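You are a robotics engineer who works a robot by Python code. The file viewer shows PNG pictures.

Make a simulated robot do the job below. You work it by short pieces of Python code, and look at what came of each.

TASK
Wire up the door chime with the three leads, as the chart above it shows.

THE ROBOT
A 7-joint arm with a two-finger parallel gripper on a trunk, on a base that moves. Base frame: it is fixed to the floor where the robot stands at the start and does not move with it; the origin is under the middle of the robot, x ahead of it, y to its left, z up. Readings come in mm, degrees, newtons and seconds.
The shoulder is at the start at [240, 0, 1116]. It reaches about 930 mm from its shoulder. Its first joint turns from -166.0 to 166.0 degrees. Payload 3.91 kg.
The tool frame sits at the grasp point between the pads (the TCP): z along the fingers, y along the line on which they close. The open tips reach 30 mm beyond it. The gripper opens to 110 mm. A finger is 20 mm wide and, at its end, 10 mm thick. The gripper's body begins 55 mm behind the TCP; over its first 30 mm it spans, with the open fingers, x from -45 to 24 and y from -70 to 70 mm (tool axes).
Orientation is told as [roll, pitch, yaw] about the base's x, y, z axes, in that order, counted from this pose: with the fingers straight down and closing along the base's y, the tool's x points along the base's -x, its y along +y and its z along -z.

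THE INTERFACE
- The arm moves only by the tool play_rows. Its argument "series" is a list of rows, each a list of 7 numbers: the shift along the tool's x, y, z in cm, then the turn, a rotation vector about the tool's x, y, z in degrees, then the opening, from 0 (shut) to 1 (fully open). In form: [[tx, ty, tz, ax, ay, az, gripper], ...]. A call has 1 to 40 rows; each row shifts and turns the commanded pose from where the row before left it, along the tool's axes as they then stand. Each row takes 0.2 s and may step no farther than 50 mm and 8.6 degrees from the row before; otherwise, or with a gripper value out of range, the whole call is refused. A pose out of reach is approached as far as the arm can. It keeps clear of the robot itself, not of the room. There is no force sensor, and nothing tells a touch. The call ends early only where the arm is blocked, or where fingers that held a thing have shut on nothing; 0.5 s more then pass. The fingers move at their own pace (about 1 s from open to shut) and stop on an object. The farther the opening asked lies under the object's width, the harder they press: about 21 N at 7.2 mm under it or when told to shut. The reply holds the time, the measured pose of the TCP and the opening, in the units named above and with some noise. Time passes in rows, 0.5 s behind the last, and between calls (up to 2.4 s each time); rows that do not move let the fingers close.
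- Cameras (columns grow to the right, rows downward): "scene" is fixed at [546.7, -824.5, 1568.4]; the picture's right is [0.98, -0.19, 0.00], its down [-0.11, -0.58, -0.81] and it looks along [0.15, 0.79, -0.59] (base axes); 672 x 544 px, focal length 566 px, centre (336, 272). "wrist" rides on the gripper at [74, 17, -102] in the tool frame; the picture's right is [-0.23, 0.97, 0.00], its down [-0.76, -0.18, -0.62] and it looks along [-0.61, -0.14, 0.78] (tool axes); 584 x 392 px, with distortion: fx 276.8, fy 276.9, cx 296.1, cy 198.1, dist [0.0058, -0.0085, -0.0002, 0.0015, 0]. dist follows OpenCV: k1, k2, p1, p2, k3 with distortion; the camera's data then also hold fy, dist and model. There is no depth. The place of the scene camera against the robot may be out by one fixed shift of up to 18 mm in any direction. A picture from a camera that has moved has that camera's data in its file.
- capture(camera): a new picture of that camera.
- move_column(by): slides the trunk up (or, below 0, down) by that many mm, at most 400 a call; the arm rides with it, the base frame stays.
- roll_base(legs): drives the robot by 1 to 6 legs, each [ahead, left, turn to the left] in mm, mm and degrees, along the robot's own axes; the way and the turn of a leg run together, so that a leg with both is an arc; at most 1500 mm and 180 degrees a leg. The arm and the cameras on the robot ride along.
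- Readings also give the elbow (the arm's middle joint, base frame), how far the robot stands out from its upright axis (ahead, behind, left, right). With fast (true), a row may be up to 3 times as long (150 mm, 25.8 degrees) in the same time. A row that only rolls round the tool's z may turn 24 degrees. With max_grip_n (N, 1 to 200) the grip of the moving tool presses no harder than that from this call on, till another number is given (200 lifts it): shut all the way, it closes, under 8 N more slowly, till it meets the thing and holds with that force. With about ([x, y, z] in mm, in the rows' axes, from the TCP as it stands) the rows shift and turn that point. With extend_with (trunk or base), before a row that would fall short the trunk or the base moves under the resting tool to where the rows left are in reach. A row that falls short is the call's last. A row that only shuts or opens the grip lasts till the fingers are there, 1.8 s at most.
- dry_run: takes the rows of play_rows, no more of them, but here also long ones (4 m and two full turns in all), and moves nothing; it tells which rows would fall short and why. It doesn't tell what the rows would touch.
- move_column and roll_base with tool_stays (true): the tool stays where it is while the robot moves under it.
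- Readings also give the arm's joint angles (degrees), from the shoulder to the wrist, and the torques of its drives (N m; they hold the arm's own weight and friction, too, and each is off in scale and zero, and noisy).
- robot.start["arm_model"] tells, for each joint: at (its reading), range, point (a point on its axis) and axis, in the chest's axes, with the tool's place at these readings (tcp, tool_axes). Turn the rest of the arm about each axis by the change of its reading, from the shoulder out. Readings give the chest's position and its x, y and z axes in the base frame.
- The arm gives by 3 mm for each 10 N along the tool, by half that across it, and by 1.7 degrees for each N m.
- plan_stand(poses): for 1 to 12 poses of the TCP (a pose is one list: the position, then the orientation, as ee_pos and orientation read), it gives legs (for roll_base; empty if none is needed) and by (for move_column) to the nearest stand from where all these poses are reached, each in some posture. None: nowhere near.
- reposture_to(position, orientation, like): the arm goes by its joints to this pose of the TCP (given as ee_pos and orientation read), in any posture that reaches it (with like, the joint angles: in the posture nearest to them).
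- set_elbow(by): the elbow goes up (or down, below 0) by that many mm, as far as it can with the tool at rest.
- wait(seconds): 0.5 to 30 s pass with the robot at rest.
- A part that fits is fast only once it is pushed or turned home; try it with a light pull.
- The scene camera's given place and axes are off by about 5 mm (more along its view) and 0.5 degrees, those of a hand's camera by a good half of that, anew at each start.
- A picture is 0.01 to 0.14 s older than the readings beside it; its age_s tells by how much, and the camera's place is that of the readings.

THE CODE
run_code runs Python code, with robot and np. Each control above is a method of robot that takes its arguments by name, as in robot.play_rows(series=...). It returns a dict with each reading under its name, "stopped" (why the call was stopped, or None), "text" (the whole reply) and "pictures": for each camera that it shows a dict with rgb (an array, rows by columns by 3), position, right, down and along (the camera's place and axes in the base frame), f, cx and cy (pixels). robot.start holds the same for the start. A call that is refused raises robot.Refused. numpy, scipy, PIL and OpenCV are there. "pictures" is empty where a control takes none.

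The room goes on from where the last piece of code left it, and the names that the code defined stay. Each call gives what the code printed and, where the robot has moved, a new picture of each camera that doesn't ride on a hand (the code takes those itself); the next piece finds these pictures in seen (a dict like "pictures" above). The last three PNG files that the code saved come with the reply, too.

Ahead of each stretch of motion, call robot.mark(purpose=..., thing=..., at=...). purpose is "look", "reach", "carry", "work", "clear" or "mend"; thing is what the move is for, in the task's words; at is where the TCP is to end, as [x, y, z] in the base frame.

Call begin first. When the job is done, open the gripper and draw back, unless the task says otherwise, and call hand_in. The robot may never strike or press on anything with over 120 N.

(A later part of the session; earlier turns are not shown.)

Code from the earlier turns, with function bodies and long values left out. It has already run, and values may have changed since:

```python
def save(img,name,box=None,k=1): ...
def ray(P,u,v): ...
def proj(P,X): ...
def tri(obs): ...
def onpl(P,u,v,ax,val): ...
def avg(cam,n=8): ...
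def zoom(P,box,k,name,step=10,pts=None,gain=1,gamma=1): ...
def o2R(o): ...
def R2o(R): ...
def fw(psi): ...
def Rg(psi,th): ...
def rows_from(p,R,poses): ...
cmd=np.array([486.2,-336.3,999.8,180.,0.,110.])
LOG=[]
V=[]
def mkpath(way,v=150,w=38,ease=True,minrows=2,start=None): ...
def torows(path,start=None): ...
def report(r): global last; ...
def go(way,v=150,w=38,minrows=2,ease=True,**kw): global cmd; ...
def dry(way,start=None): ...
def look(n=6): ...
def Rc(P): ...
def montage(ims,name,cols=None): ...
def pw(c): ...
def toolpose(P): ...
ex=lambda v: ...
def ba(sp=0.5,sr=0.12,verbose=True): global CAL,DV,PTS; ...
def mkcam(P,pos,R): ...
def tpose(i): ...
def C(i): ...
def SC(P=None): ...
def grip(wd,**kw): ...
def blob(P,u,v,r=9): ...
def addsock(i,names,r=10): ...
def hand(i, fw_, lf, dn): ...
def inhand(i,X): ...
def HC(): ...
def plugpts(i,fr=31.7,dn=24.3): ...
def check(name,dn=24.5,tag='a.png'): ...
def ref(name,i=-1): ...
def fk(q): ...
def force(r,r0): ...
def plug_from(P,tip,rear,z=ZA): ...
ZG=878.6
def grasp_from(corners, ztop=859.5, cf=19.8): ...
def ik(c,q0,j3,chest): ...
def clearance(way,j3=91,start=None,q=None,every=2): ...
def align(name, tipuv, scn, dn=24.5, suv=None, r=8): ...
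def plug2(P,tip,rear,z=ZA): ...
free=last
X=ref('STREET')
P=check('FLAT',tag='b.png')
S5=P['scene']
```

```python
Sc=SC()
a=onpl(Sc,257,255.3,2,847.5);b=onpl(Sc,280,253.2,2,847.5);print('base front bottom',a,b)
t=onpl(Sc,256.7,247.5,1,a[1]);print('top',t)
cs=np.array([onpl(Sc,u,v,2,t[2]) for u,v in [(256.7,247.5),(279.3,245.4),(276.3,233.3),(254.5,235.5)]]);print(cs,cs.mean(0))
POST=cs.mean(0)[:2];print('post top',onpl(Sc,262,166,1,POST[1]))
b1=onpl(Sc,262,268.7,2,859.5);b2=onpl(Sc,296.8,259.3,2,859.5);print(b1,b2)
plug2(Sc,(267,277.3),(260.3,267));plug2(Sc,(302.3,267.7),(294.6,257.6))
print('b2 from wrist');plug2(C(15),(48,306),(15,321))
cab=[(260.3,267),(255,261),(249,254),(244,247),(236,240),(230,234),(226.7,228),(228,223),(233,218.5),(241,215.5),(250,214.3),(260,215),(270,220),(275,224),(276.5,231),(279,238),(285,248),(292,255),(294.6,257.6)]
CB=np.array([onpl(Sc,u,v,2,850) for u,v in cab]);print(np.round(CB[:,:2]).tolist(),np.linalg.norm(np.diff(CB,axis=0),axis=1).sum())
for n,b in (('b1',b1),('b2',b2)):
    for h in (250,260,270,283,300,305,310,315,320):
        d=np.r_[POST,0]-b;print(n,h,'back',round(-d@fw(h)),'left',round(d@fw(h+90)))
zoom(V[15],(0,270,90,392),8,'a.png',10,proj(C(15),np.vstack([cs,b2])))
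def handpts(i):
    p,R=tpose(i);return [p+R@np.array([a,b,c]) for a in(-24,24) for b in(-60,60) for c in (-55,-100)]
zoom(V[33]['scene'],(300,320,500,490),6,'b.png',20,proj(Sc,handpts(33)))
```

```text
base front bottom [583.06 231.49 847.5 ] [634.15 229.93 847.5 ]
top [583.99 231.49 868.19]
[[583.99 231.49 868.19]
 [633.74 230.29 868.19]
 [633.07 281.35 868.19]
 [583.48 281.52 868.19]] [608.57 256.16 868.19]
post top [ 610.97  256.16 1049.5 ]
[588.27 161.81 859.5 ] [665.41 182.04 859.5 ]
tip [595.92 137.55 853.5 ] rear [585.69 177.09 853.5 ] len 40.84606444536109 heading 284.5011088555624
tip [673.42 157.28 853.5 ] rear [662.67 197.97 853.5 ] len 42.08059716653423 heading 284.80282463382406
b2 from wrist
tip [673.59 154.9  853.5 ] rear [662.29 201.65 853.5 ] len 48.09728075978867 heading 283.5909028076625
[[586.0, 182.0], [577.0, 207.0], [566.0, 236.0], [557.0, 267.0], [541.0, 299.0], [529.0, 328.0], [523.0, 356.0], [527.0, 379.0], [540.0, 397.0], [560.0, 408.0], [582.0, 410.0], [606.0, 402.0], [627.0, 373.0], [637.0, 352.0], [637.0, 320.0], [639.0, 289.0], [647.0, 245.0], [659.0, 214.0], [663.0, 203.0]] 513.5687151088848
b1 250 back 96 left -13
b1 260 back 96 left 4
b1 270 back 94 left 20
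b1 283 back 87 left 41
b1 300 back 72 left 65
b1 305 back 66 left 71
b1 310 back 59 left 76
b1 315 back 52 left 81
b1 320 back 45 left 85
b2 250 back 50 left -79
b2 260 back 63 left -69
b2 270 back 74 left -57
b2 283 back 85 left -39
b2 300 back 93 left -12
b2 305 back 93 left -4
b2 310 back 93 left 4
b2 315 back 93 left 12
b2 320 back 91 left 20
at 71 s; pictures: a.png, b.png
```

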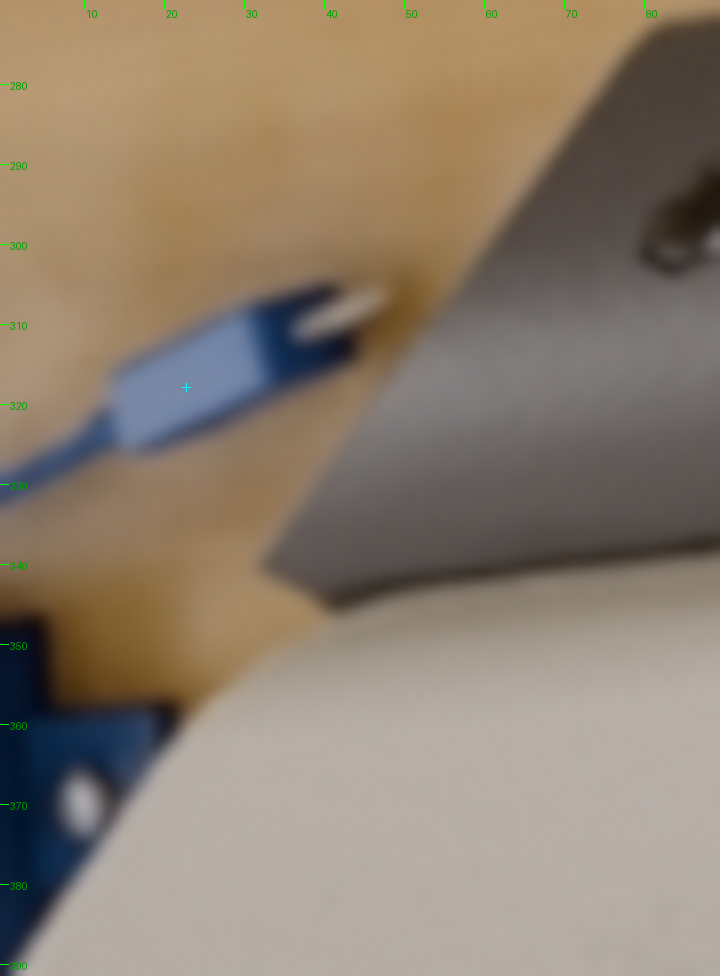

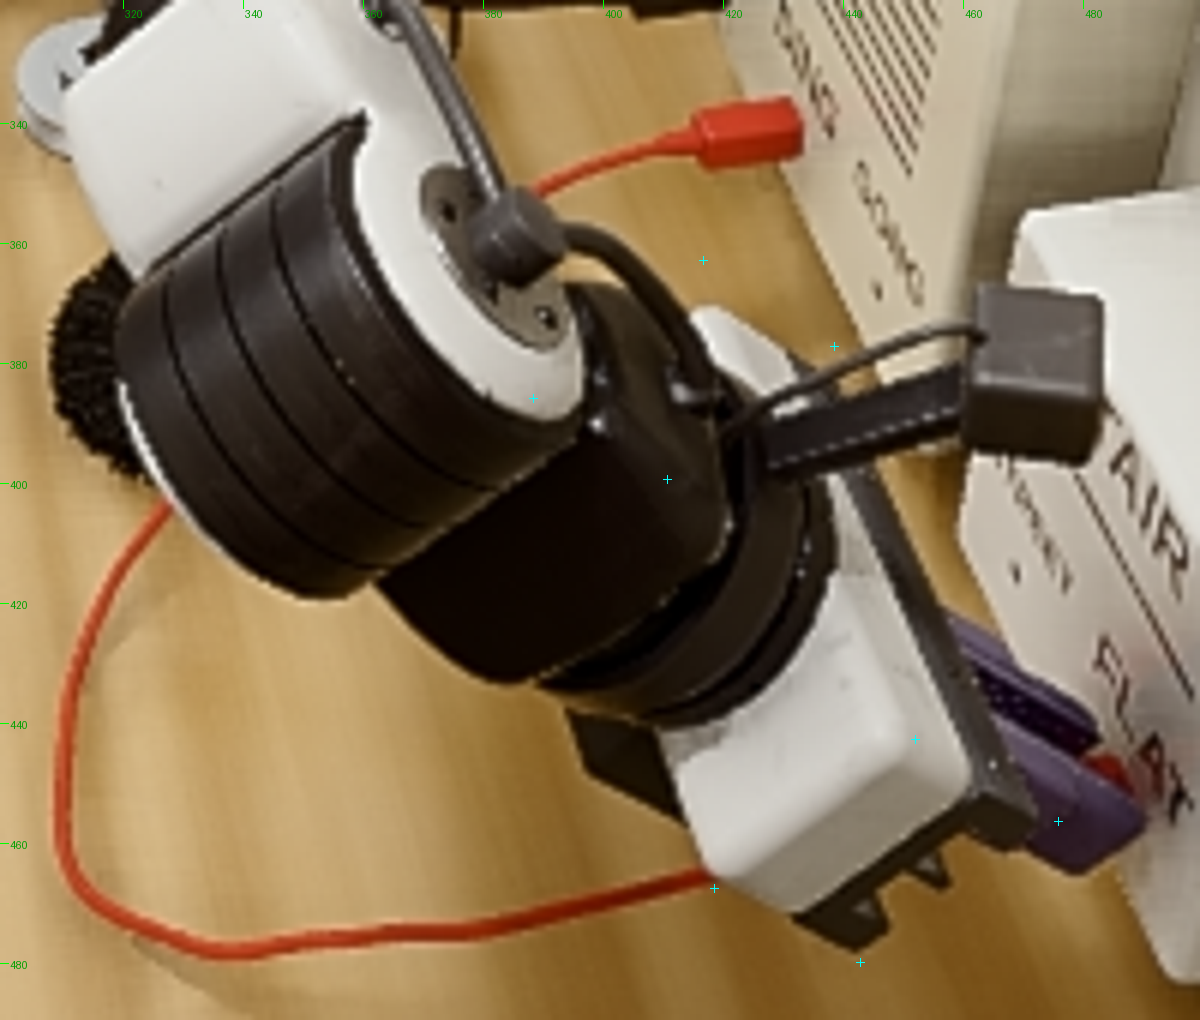

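```python
hB=307
gB=b1-19.5*fw(hB);print(gB)
preB=gB-8*fw(hB)-8*fw(hB+90)
wayB=[[772,-411,1010,360,45,28],[725,-290,1060,340,45,30],[665,-80,1060,315,45,34],[595,85,1010,hB,45,34],[preB[0]+5,preB[1]-15,945,hB,45,34]]
q=clearance(wayB,j3=95)
sB=np.array([gB[0],gB[1],ZG,hB,45,0])
wayB2=[[560,200,1000,hB,45,0],[580,240,1135,hB,45,0],[695,225,1135,hB,45,0],[710,40,1090,315,45,0],[725,-150,1040,340,45,0],[750,-255,985,360,45,0]]
print();q=clearance(wayB2,j3=95,start=sB,q=q)
dry(wayB+[sB]+wayB2)
ch=np.array(last['chest position'])
for j3 in (95,115,135,146):
    q1=q.copy()
    for c in mkpath([[720,-100,1060,400,45,0],[680,100,980,457,45,0],[677,130,879,457,45,0]],start=np.array(wayB2[-1])): q1=ik(c,q1,j3,ch)
    q2=q.copy()
    for c in mkpath([[650,-100,1060,270,45,0],[620,0,1060,180,45,0],[680,100,980,110,45,0],[677,130,879,110,45,0]],start=np.array(wayB2[-1])): q2=ik(c,q2,j3,ch)
    print(j3,np.round(q1),np.round(q2))
```

```text
[576.53 177.38 859.5 ]
[ 791. -413.  981.  360.   45.] q [  3.  96.  95.  84. 129.  85. -91.] elbow [ 595.  -56. 1149.] post 323
[ 764. -406. 1020.  359.   45.] q [  2. 102.  95.  90. 123.  87. -94.] elbow [ 591.  -45. 1189.] post 327
[ 744. -359. 1047.  351.   45.] q [ -9. 110.  95. 104. 117.  79. -92.] elbow [ 579.   21. 1238.] post 299
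[ 729. -304. 1059.  342.   45.] q [-23. 119.  95. 115. 112.  65. -87.] elbow [ 545.   89. 1288.] post 293
[ 712. -248. 1060.  334.   45.] q [-36. 127.  95. 124. 110.  49. -82.] elbow [ 493.  142. 1331.] post 318
[ 697. -192. 1060.  326.   45.] q [-50. 135.  95. 130. 106.  31. -74.] elbow [ 430.  175. 1369.] post 338
[ 682. -135. 1060.  320.   45.] q [-64. 141.  95. 134.  94.  14. -53.] elbow [ 369.  190. 1396.] post 323
[ 665.  -79. 1060.  315.   45.] q [-77. 145.  95. 136.  19.   7.  31.] elbow [ 320.  195. 1411.] post 280
[ 643.  -25. 1053.  311.   45.] q [-88. 144.  95. 137.  -8.  14.  69.] elbow [ 281.  216. 1404.] post 229
[ 620.   26. 1037.  309.   45.] q [-97. 134.  95. 137.   9.  21.  65.] elbow [ 244.  262. 1366.] post 180
[ 599.   75. 1015.  307.   45.] q [-104.  122.   95.  136.   29.   29.   56.] elbow [ 200.  308. 1303.] post 136
[582. 123. 985. 307.  45.] q [-109.  107.   95.  133.   47.   40.   51.] elbow [ 159.  338. 1217.] post 102
[572. 157. 952. 307.  45.] q [-113.   93.   95.  130.   58.   50.   49.] elbow [ 133.  346. 1135.] post 89

[574. 179. 888. 307.  45.] q [-115.   72.   95.  125.   75.   64.   49.] elbow [ 128.  326. 1005.] post 74
[565. 187. 936. 307.  45.] q [-115.   88.   95.  127.   60.   55.   53.] elbow [ 118.  341. 1103.] post 77
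[560. 199. 995. 307.  45.] q [-116.  107.   95.  126.   37.   50.   65.] elbow [ 120.  327. 1218.] post 73
[ 562.  214. 1052.  307.   45.] q [-117.  122.   95.  122.   16.   51.   79.] elbow [ 132.  290. 1305.] post 62
[ 569.  232. 1109.  307.   45.] q [-117.  133.   95.  115.    3.   58.   87.] elbow [ 148.  254. 1358.] post 71
[ 609.  238. 1135.  307.   45.] q [-110.  132.   95.  108.    4.   60.   82.] elbow [ 179.  267. 1353.] post 82
[ 669.  232. 1135.  307.   45.] q [-99. 126.  95. 101.  12.  59.  72.] elbow [ 226.  297. 1324.] post 103
[ 701.  194. 1129.  308.   45.] q [-94. 125.  95. 102.  15.  54.  67.] elbow [ 254.  298. 1322.] post 132
[ 705.  136. 1115.  310.   45.] q [-93. 129.  95. 110.  13.  44.  62.] elbow [ 261.  283. 1341.] post 151
[ 708.   78. 1100.  313.   45.] q [-90. 133.  95. 118.  14.  33.  55.] elbow [ 276.  267. 1358.] post 178
[ 711.   21. 1085.  316.   45.] q [-84. 135.  95. 124.  22.  23.  39.] elbow [ 300.  252. 1370.] post 214
[ 715.  -37. 1072.  323.   45.] q [-76. 137.  95. 128.  58.  15.  -7.] elbow [ 332.  233. 1377.] post 260
[ 719.  -95. 1057.  331.   45.] q [-64. 134.  95. 131. 102.  25. -63.] elbow [ 383.  220. 1366.] post 297
[ 725. -152. 1039.  340.   45.] q [-50. 125.  95. 129. 114.  46. -83.] elbow [ 456.  204. 1322.] post 291
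[ 736. -205. 1015.  350.   45.] q [-35. 112.  95. 124. 121.  68. -92.] elbow [ 532.  165. 1251.] post 230
[ 748. -247.  990.  358.   45.] q [-24. 103.  95. 117. 126.  82. -97.] elbow [ 574.  114. 1192.] post 201
every row is in reach
95 [ -55.   77.   95.  111.  128.  129. -145.] [-53.  79.  95. 105. 118. 131. 203.]
115 [ -48.  104.  115.  111.  102.  104. -158.] [ -46.  103.  115.  105.  274. -106.   15.]
135 [ -35.  122.  135.  111.   87.   82. -160.] [ -34.  119.  135.  105.  439.   87. -164.]
146 [ -26.  127.  146.  111.   81.   74. -159.] [ -26.  125.  146.  105.  432.   78. -162.]
at 71 s; pictures: scene
```

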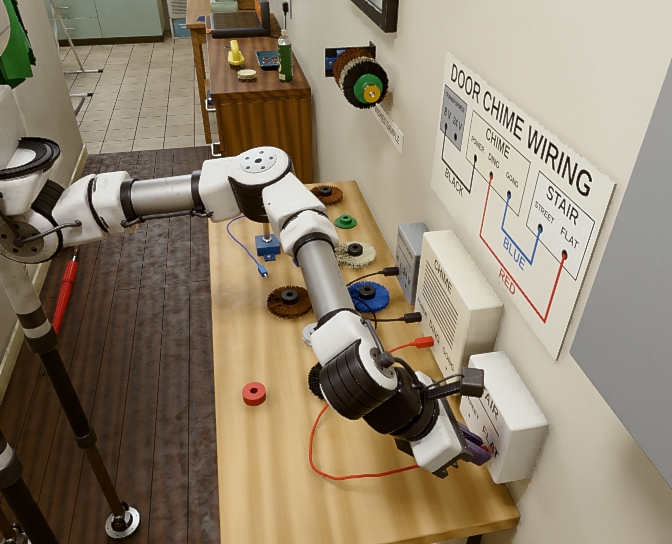

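```python
robot.mark(purpose='clear',thing='red plug in the FLAT socket',at=[772,-411,1010])
grip(27)
go([wayB[0]],ease=False)
P=look();save(P['rgb'],'b.png',None,2)
robot.mark(purpose='reach',thing='blue lead, first plug',at=[float(gB[0]),float(gB[1]),ZG])
way=[[725,-290,1025,335,45,32],[665,-80,1015,310,45,36],[595,85,985,hB,45,36],[preB[0]+5,preB[1]-15,940,hB,45,36]]
go(way,v=180)
P=look();save(P['rgb'],'a.png',None,2);print(toolpose(P)[0]-cmd[:3])
```

```text
t 71.7 cmd [ 796.47 -413.    972.2   360.     45.     27.  ] | pos [795.4, -415.4, 972.0] err [-1.07 -2.4  -0.2 ] rot err [-0.14  0.   -0.24] grip 26.9 stopped None
   q [4.4, 100.1, 101.4, 83.8, 124.2, 80.0, -94.4] tau [-0.38, 19.59, -8.67, -2.63, 0.71, 0.2, 0.15] elbow [592.6, -61.1, 1176.3] chest [138.9, 0.2, 1116.8]
t 72.6 cmd [ 772. -411. 1010.  360.   45.   28.] | pos [771.8, -412.3, 1011.1] err [-0.2 -1.3  1.1] rot err [-0.21  0.   -0.31] grip 26.9 stopped None
   q [3.1, 103.5, 98.4, 88.3, 121.4, 84.0, -95.1] tau [0.27, 18.06, -8.43, -2.78, 0.85, 0.26, 0.14] elbow [587.4, -55.6, 1202.1] chest [139.1, 0.2, 1116.7]
view 34 cam in tool [  73.56   18.07 -102.7 ]
t 77.2 cmd [570.33 163.96 940.   307.    45.    36.  ] | pos [570.8, 162.2, 940.1] err [ 0.47 -1.76  0.1 ] rot err [-0.21  0.11 -0.21] grip 36.1 stopped None
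   q [-113.7, 82.7, 92.0, 129.3, 66.3, 58.7, 45.6] tau [-0.2, 11.97, -7.86, 0.46, -0.44, -0.52, 0.05] elbow [128.0, 339.7, 1069.5] chest [139.0, 0.2, 1116.8]
view 35 cam in tool [  73.41   15.39 -101.78]
[ 1.42 -0.57 -0.16]
at 77 s; pictures: scene, b.png, a.png
```

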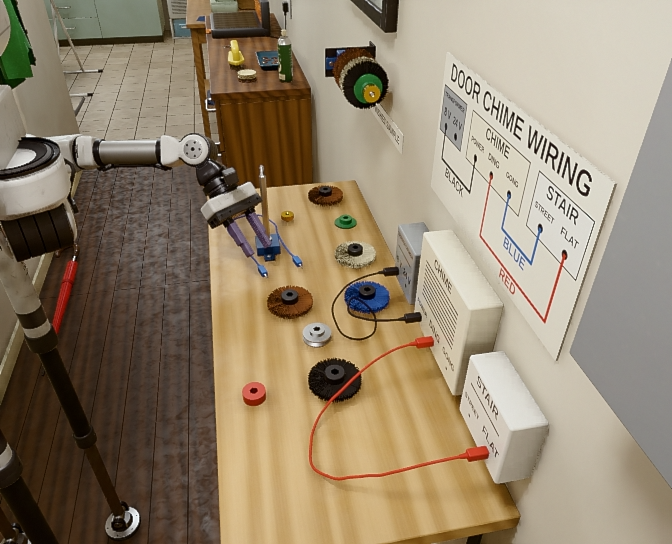

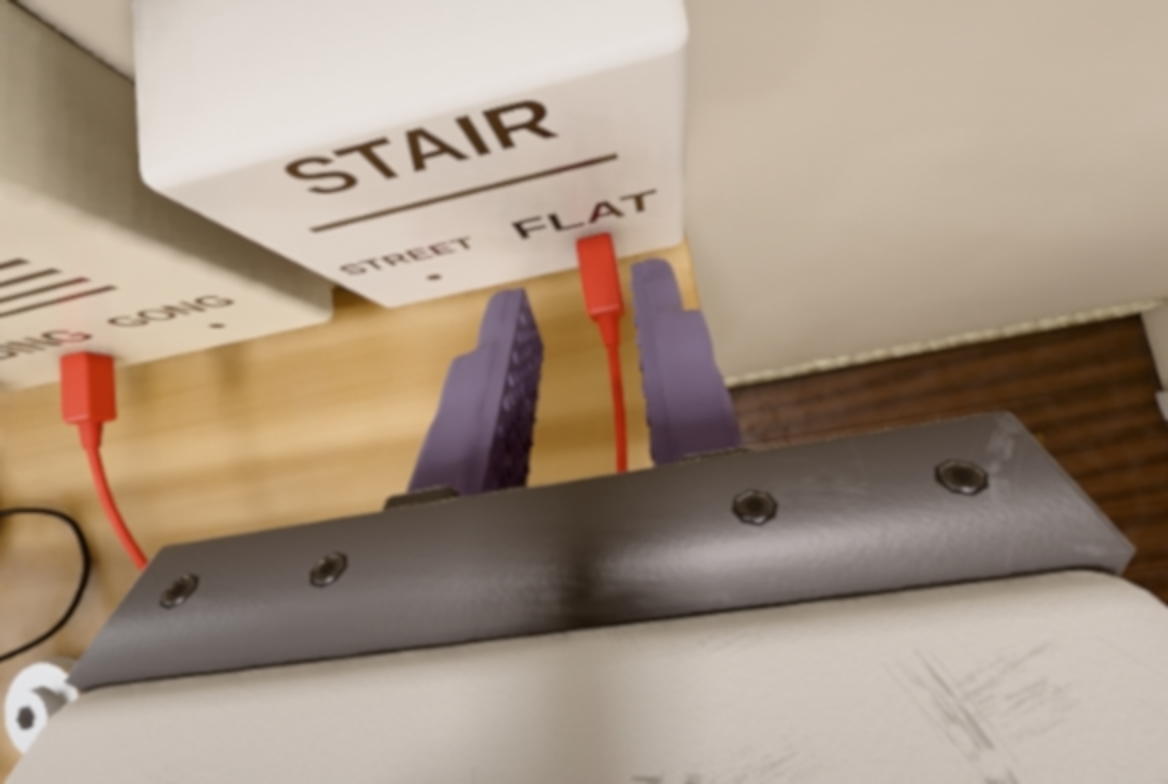

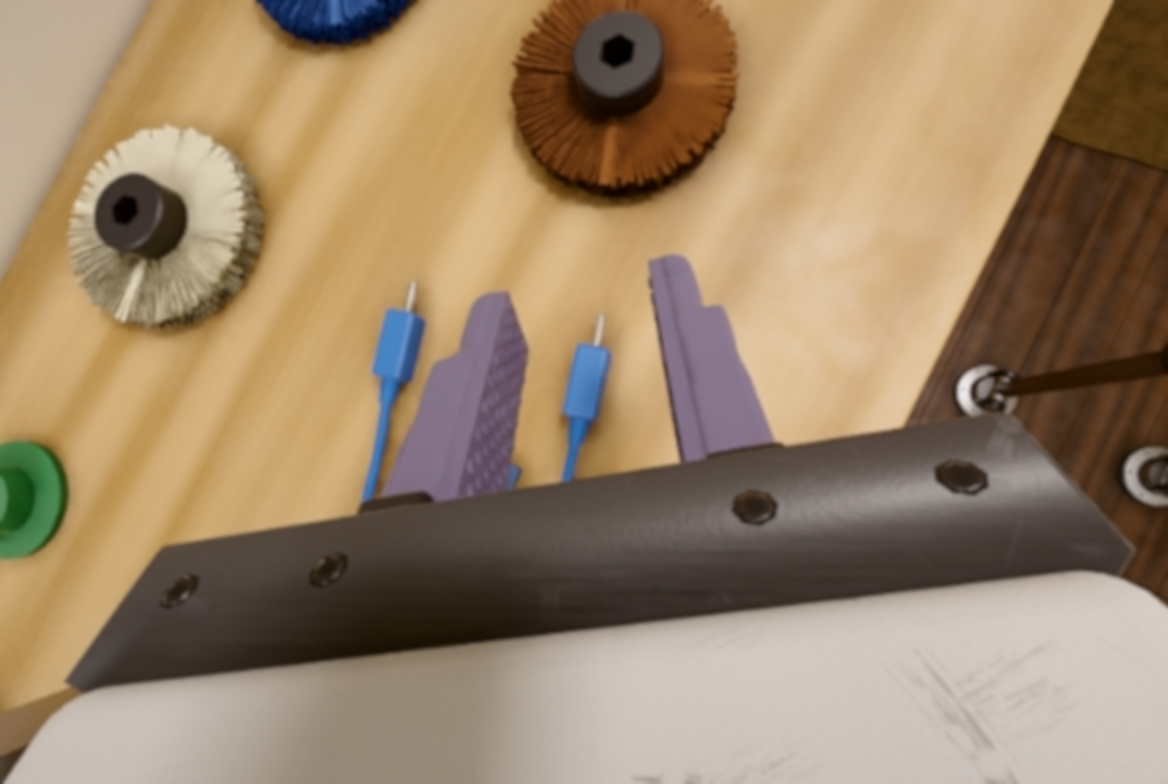

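```python
S6=avg('scene')
zoom(V[-1],(260,140,340,250),9,'a.png',10,proj(C(-1),[b1]))
pp=[np.r_[POST,z] for z in (900,930,960,980,1000)]
zoom(V[-1],(0,290,110,392),8,'b.png',10,proj(C(-1),pp))
zoom(S6,(190,140,310,290),7,'c.png',10,proj(SC(),handpts(-1)))
print(inhand(-1,np.r_[POST,950]),inhand(-1,b1))
```

```text
[-52.18  85.02  10.73] [ 11.04  12.74 -80.28]
at 77 s; pictures: a.png, b.png, c.png
```

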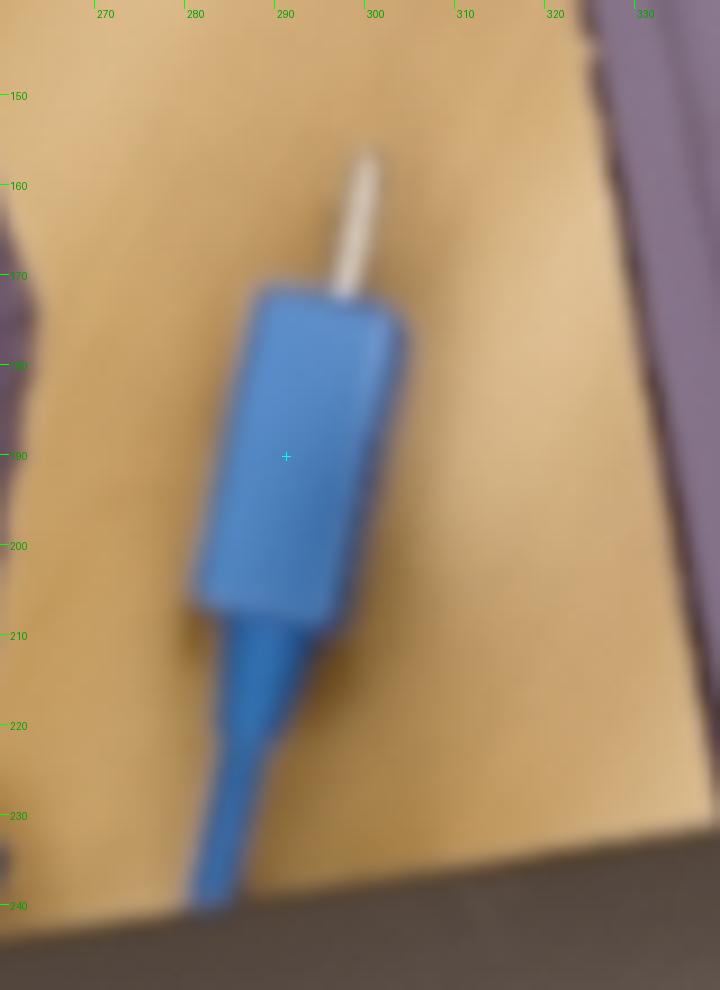

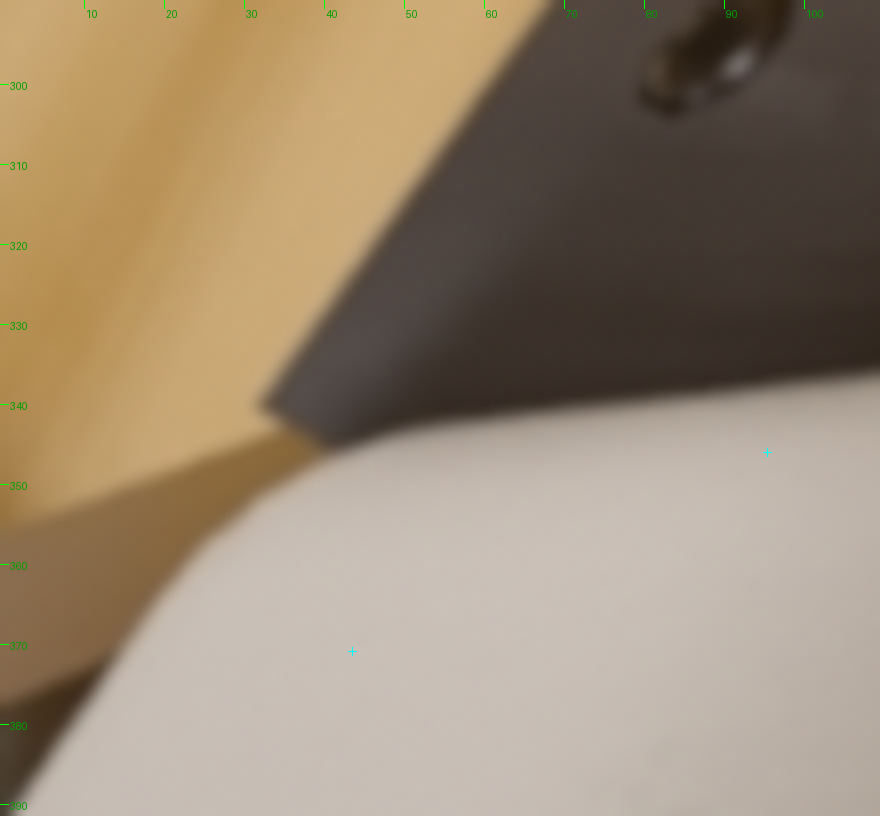

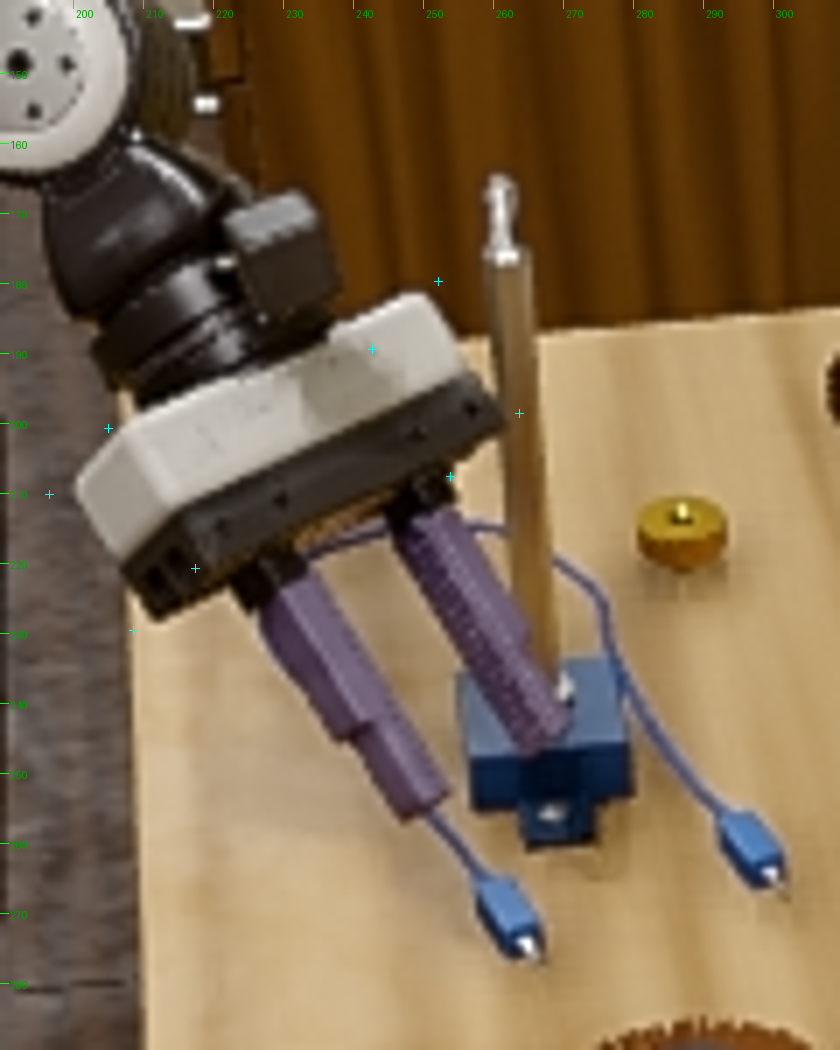

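```python
g,h=grasp_from([(288,170.6),(303.3,173),(296,209.5),(280.5,206.8)])
c=g+19.8*fw(h);hB=304
g=c-19.8*fw(hB)-2*fw(hB+90);print(g,(np.r_[POST,0]-g)@fw(hB+90))
go([[g[0]-1,g[1]-1,897,hB,45,32],[g[0],g[1],ZG+0.3,hB,45,30]],v=70);print('F',force(last,LOG[-2][1]))
r=robot.play_rows(series=[[0,0,0,0,0,0,a/110] for a in (24,19,15.5,15.5)]);cmd[5]=15.5;report(r)
P=look();print(toolpose(P)[0]-cmd[:3])
montage([zoom(V[14],(245,90,335,200),8,None),zoom(V[-1],(245,90,335,200),8,None)],'b.png')
```

```text
len 27.817721843981495 wid 11.843736292128002 11.932536156035285 heading 285.9652331210526 centre [586.88 162.37 859.5 ] grasp [581.43 181.41 859.5 ]
[574.15 177.67 859.5 ] 72.4277199348769
t 79.2 cmd [574.15 177.67 878.9  304.    45.    30.  ] | pos [575.2, 177.0, 877.9] err [ 1.05 -0.67 -1.  ] rot err [-0.08  0.12 -0.24] grip 30.0 stopped None
   q [-113.0, 78.1, 98.9, 123.6, 69.4, 59.4, 54.8] tau [-0.02, 12.41, -7.78, 2.29, -0.68, -0.3, 0.01] elbow [134.8, 339.8, 1035.5] chest [139.0, 0.2, 1116.8]
F [ 1.39  1.59 -0.85]
t 81.0 cmd [574.15 177.67 878.9  304.    45.    15.5 ] | pos [575.2, 176.9, 878.0] err [ 1.05 -0.77 -0.9 ] rot err [-0.08  0.12 -0.24] grip 14.4 stopped None
   q [-113.0, 78.1, 98.8, 123.6, 69.4, 59.4, 54.8] tau [-0.61, 12.1, -7.67, 1.8, -0.6, -0.41, 0.06] elbow [134.8, 339.8, 1035.5] chest [139.0, 0.2, 1116.8]
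view 36 cam in tool [  72.7    17.37 -104.3 ]
[-0.61  1.12  0.17]
at 81 s; pictures: scene, b.png
```

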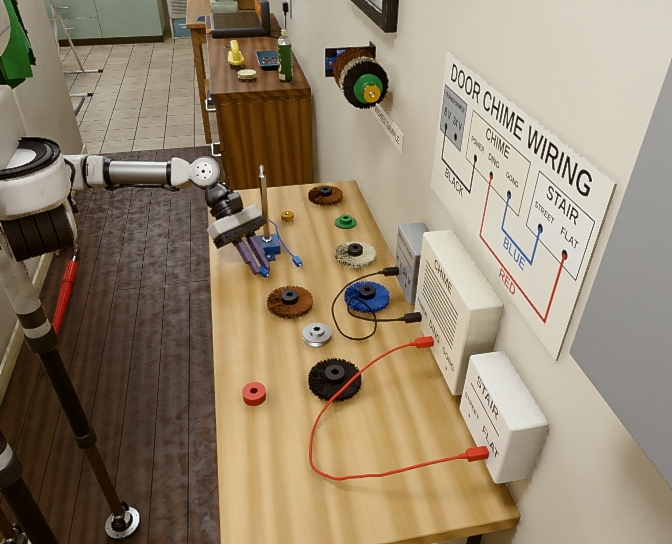

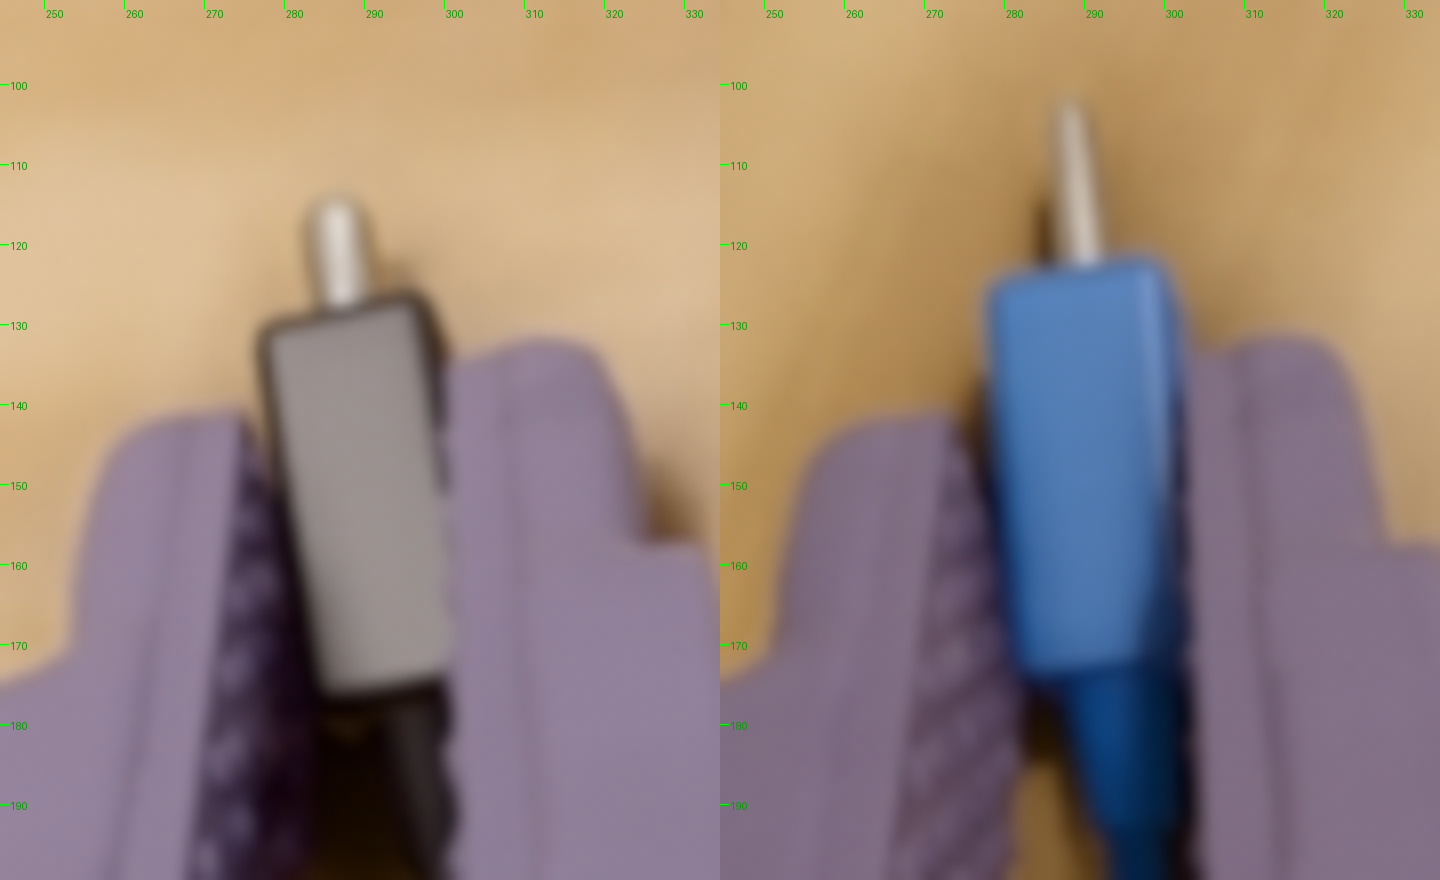

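```python
go([cmd+np.r_[3*fw(hB),0,0,0]],v=20)
grip(0);P=look();iG=len(V)-1;print(toolpose(P)[0]-cmd[:3])
montage([zoom(V[22],(245,90,335,200),8,None),zoom(V[-1],(245,90,335,200),8,None)],'b.png')
```

```text
t 81.9 cmd [575.82 175.18 878.9  304.    45.    15.5 ] | pos [576.7, 175.2, 879.4] err [0.88 0.02 0.5 ] rot err [-0.08  0.12 -0.24] grip 14.4 stopped None
   q [-112.6, 78.1, 98.9, 123.7, 69.6, 59.1, 54.3] tau [-0.13, 12.33, -7.55, 2.07, -0.53, -0.52, -0.06] elbow [135.4, 339.6, 1038.2] chest [139.0, 0.2, 1116.8]
t 82.9 cmd [575.82 175.18 878.9  304.    45.     0.  ] | pos [576.7, 175.2, 879.3] err [0.88 0.02 0.4 ] rot err [-0.04  0.06 -0.27] grip 12.2 stopped None
   q [-112.6, 78.1, 98.9, 123.7, 69.6, 59.0, 54.3] tau [-0.54, 11.66, -7.97, 2.05, -0.6, -0.42, 0.07] elbow [135.4, 339.6, 1038.2] chest [139.0, 0.2, 1116.8]
view 37 cam in tool [  73.72   16.36 -100.76]
[ 1.51 -0.24 -0.37]
at 83 s; pictures: scene, b.png
```

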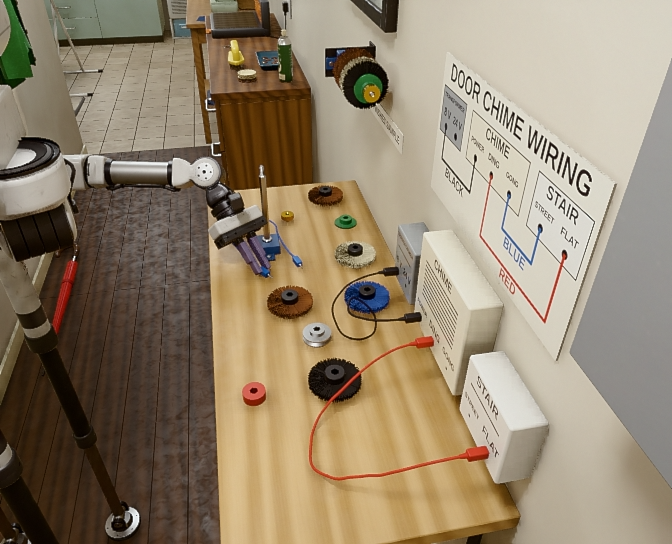

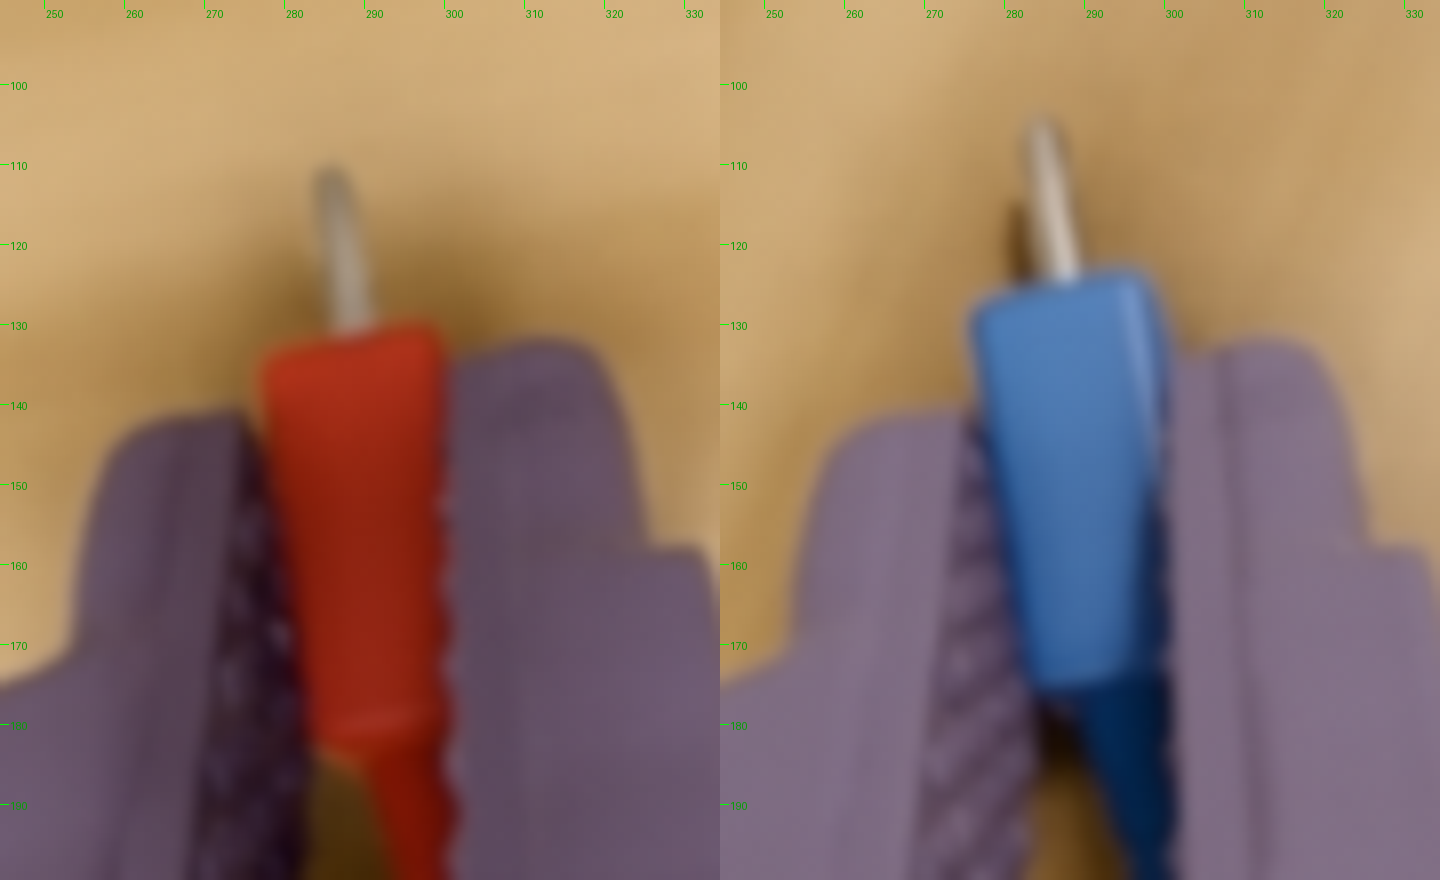

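```python
robot.mark(purpose='carry',thing='blue lead, first plug over the spindle to the GONG socket',at=[772,-263,972])
way=[[558,188,940,hB,45,0],[545,208,1050,hB,45,0],[575,238,1125,hB,45,0],[680,228,1125,307,45,0],[705,130,1100,310,45,0]]
dry(way);go(way,v=170)
P=look();save(P['rgb'],'a.png',None,2)
S=avg('scene');zoom(S,(200,100,400,330),5,'b.png',20)
```

```text
every row is in reach
t 86.8 cmd [ 705.  130. 1100.  310.   45.    0.] | pos [706.6, 128.6, 1100.0] err [ 1.6 -1.4  0. ] rot err [ 0.08  0.06 -0.  ] grip 12.1 stopped None
   q [-90.3, 101.4, 78.1, 111.9, 52.9, 56.8, 31.8] tau [-1.12, 12.85, -8.78, -1.94, -0.41, -0.74, 0.09] elbow [274.9, 351.1, 1194.0] chest [139.0, 0.3, 1116.9]
view 38 cam in tool [  74.03   17.37 -102.7 ]
at 87 s; pictures: scene, a.png, b.png
```

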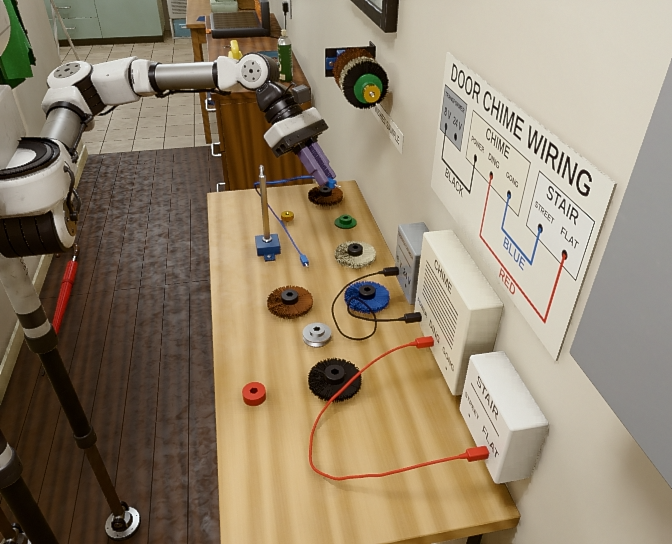

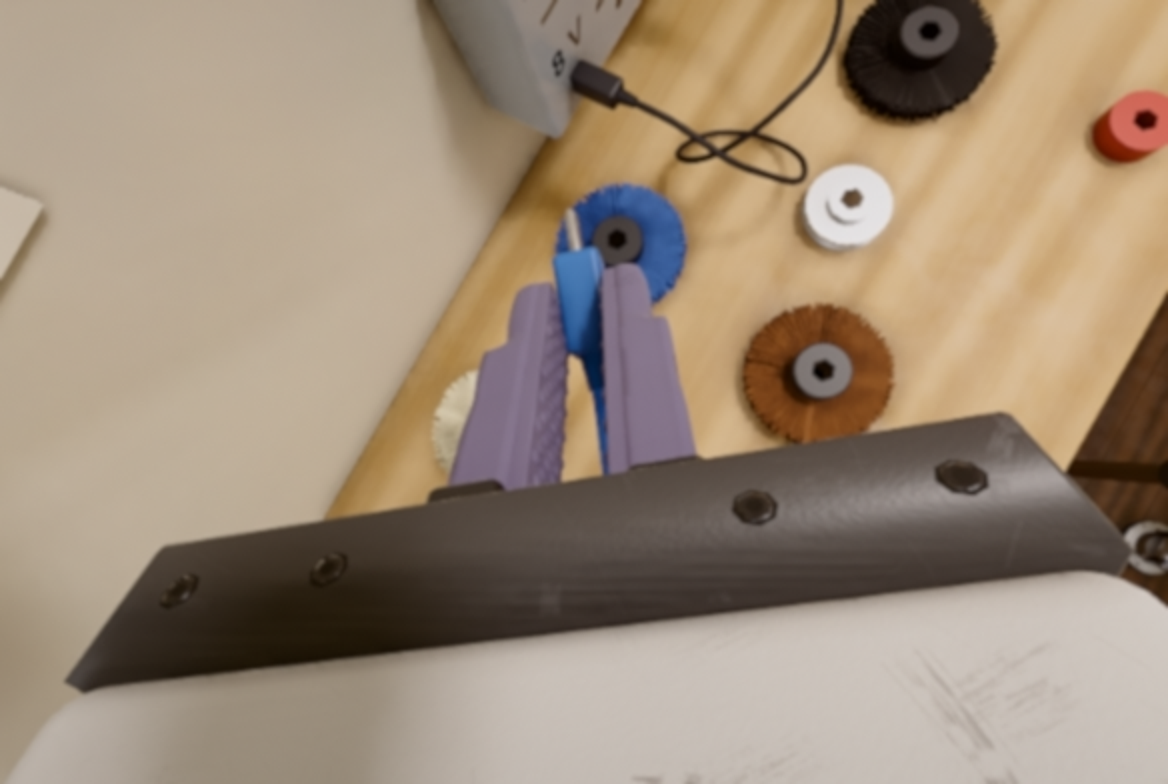

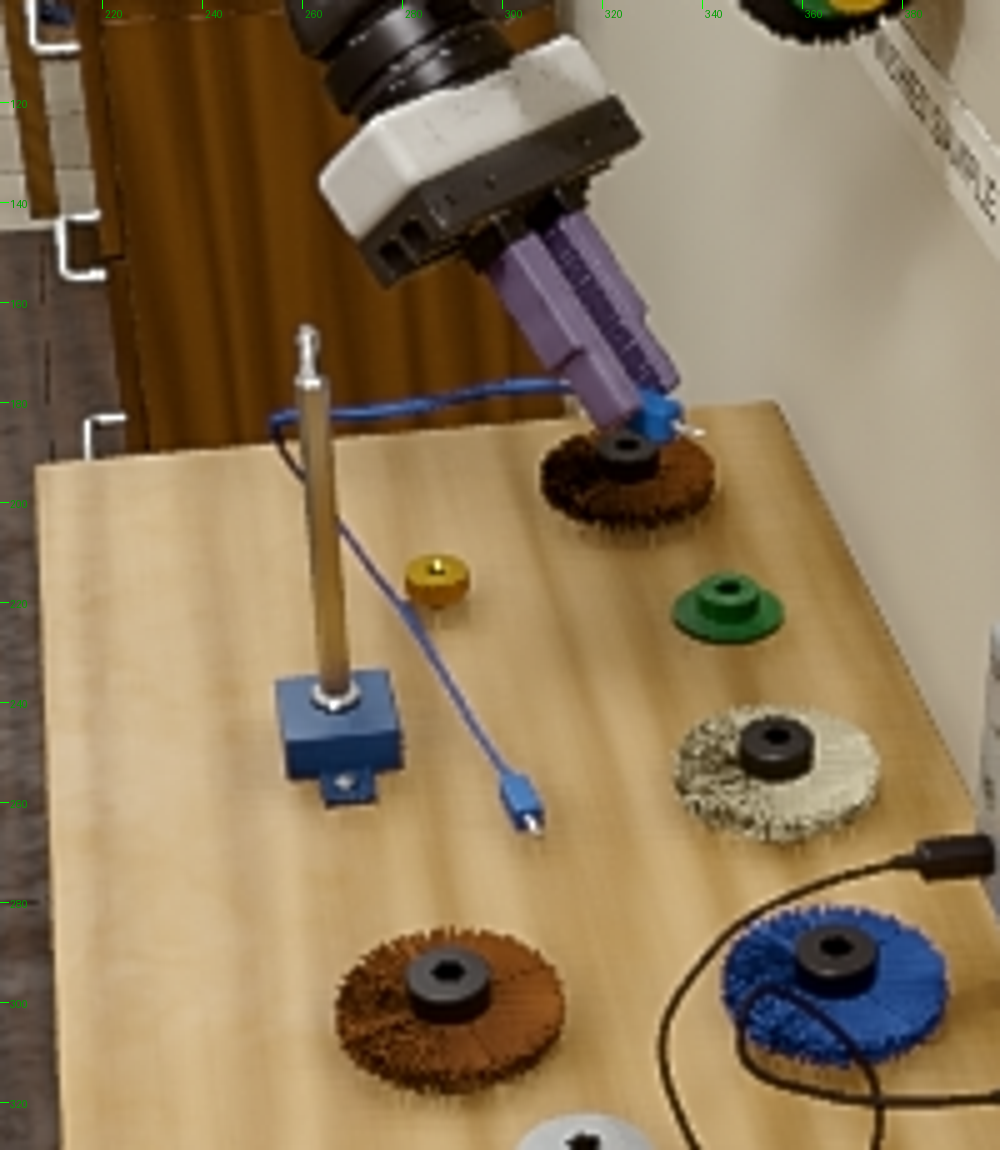

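```python
montage([zoom(S,(245,165,285,215),18,None,5),zoom(S6,(245,165,285,215),18,None,5)],'a.png')
for uv in [(312,177),(300,177),(280,180.5),(262,182),(254,184),(260,195),(270,207),(280,221),(290,238),(300,254)]:
    print(uv,[np.round(onpl(SC(),*uv,1,y)).tolist() for y in (150,200,265,300,350)])
```

```text
(312, 177) [[697.0, 150.0, 1069.0], [705.0, 200.0, 1043.0], [716.0, 265.0, 1010.0], [721.0, 300.0, 992.0], [729.0, 350.0, 967.0]]
(300, 177) [[674.0, 150.0, 1071.0], [681.0, 200.0, 1046.0], [690.0, 265.0, 1013.0], [695.0, 300.0, 995.0], [701.0, 350.0, 970.0]]
(280, 180.5) [[636.0, 150.0, 1067.0], [641.0, 200.0, 1042.0], [647.0, 265.0, 1009.0], [650.0, 300.0, 991.0], [655.0, 350.0, 965.0]]
(262, 182) [[602.0, 150.0, 1067.0], [605.0, 200.0, 1042.0], [609.0, 265.0, 1009.0], [611.0, 300.0, 991.0], [614.0, 350.0, 965.0]]
(254, 184) [[587.0, 150.0, 1065.0], [589.0, 200.0, 1039.0], [592.0, 265.0, 1006.0], [593.0, 300.0, 988.0], [596.0, 350.0, 962.0]]
(260, 195) [[596.0, 150.0, 1040.0], [599.0, 200.0, 1014.0], [602.0, 265.0, 979.0], [604.0, 300.0, 960.0], [607.0, 350.0, 933.0]]
(270, 207) [[614.0, 150.0, 1012.0], [617.0, 200.0, 984.0], [622.0, 265.0, 947.0], [624.0, 300.0, 927.0], [628.0, 350.0, 899.0]]
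(280, 221) [[631.0, 150.0, 979.0], [636.0, 200.0, 949.0], [642.0, 265.0, 910.0], [645.0, 300.0, 888.0], [649.0, 350.0, 858.0]]
(290, 238) [[649.0, 150.0, 936.0], [655.0, 200.0, 904.0], [662.0, 265.0, 862.0], [666.0, 300.0, 840.0], [671.0, 350.0, 807.0]]
(300, 254) [[669.0, 150.0, 894.0], [675.0, 200.0, 860.0], [684.0, 265.0, 815.0], [688.0, 300.0, 791.0], [695.0, 350.0, 757.0]]
at 87 s; pictures: a.png
```

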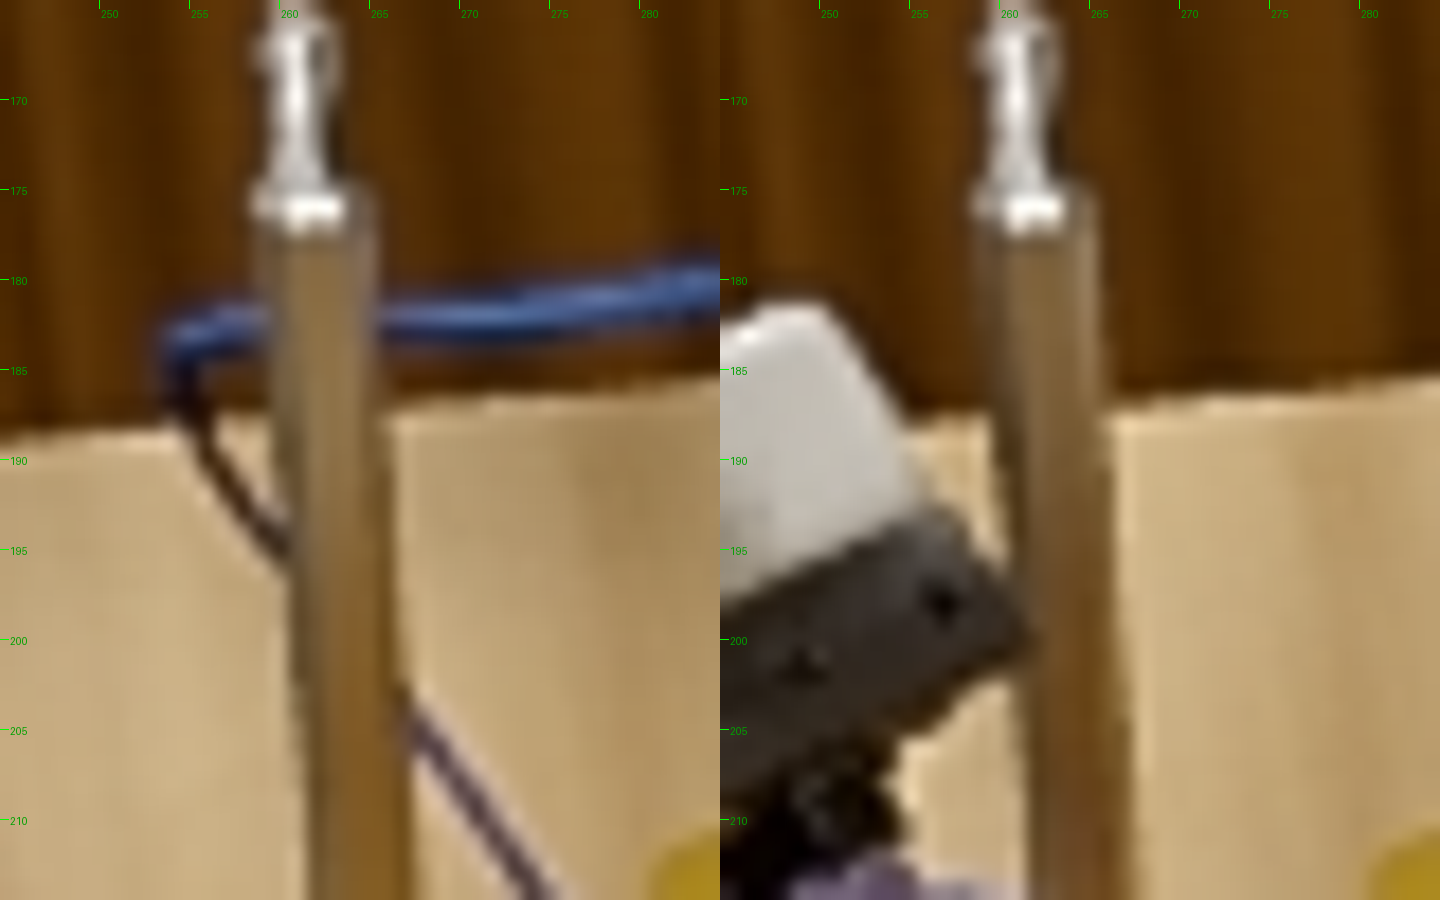

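```python
go([[725,30,1085,314,45,0],[730,-90,1060,326,45,0]],v=150)
S=avg('scene');zoom(S,(220,150,420,350),5,'b.png',20)
P=look();save(P['rgb'],'a.png',None,2)
```

```text
t 89.2 cmd [ 730.  -90. 1060.  326.   45.    0.] | pos [728.9, -91.0, 1061.5] err [-1.1 -1.   1.5] rot err [ 0.23 -0.16 -0.12] grip 12.1 stopped None
   q [-65.2, 109.3, 83.7, 127.9, 99.3, 45.4, -41.5] tau [-0.76, 11.29, -7.92, -3.23, 0.32, -0.67, 0.19] elbow [413.1, 291.8, 1236.3] chest [139.7, 0.8, 1115.5]
view 39 cam in tool [  73.85   16.48 -101.2 ]
at 90 s; pictures: scene, b.png, a.png
```

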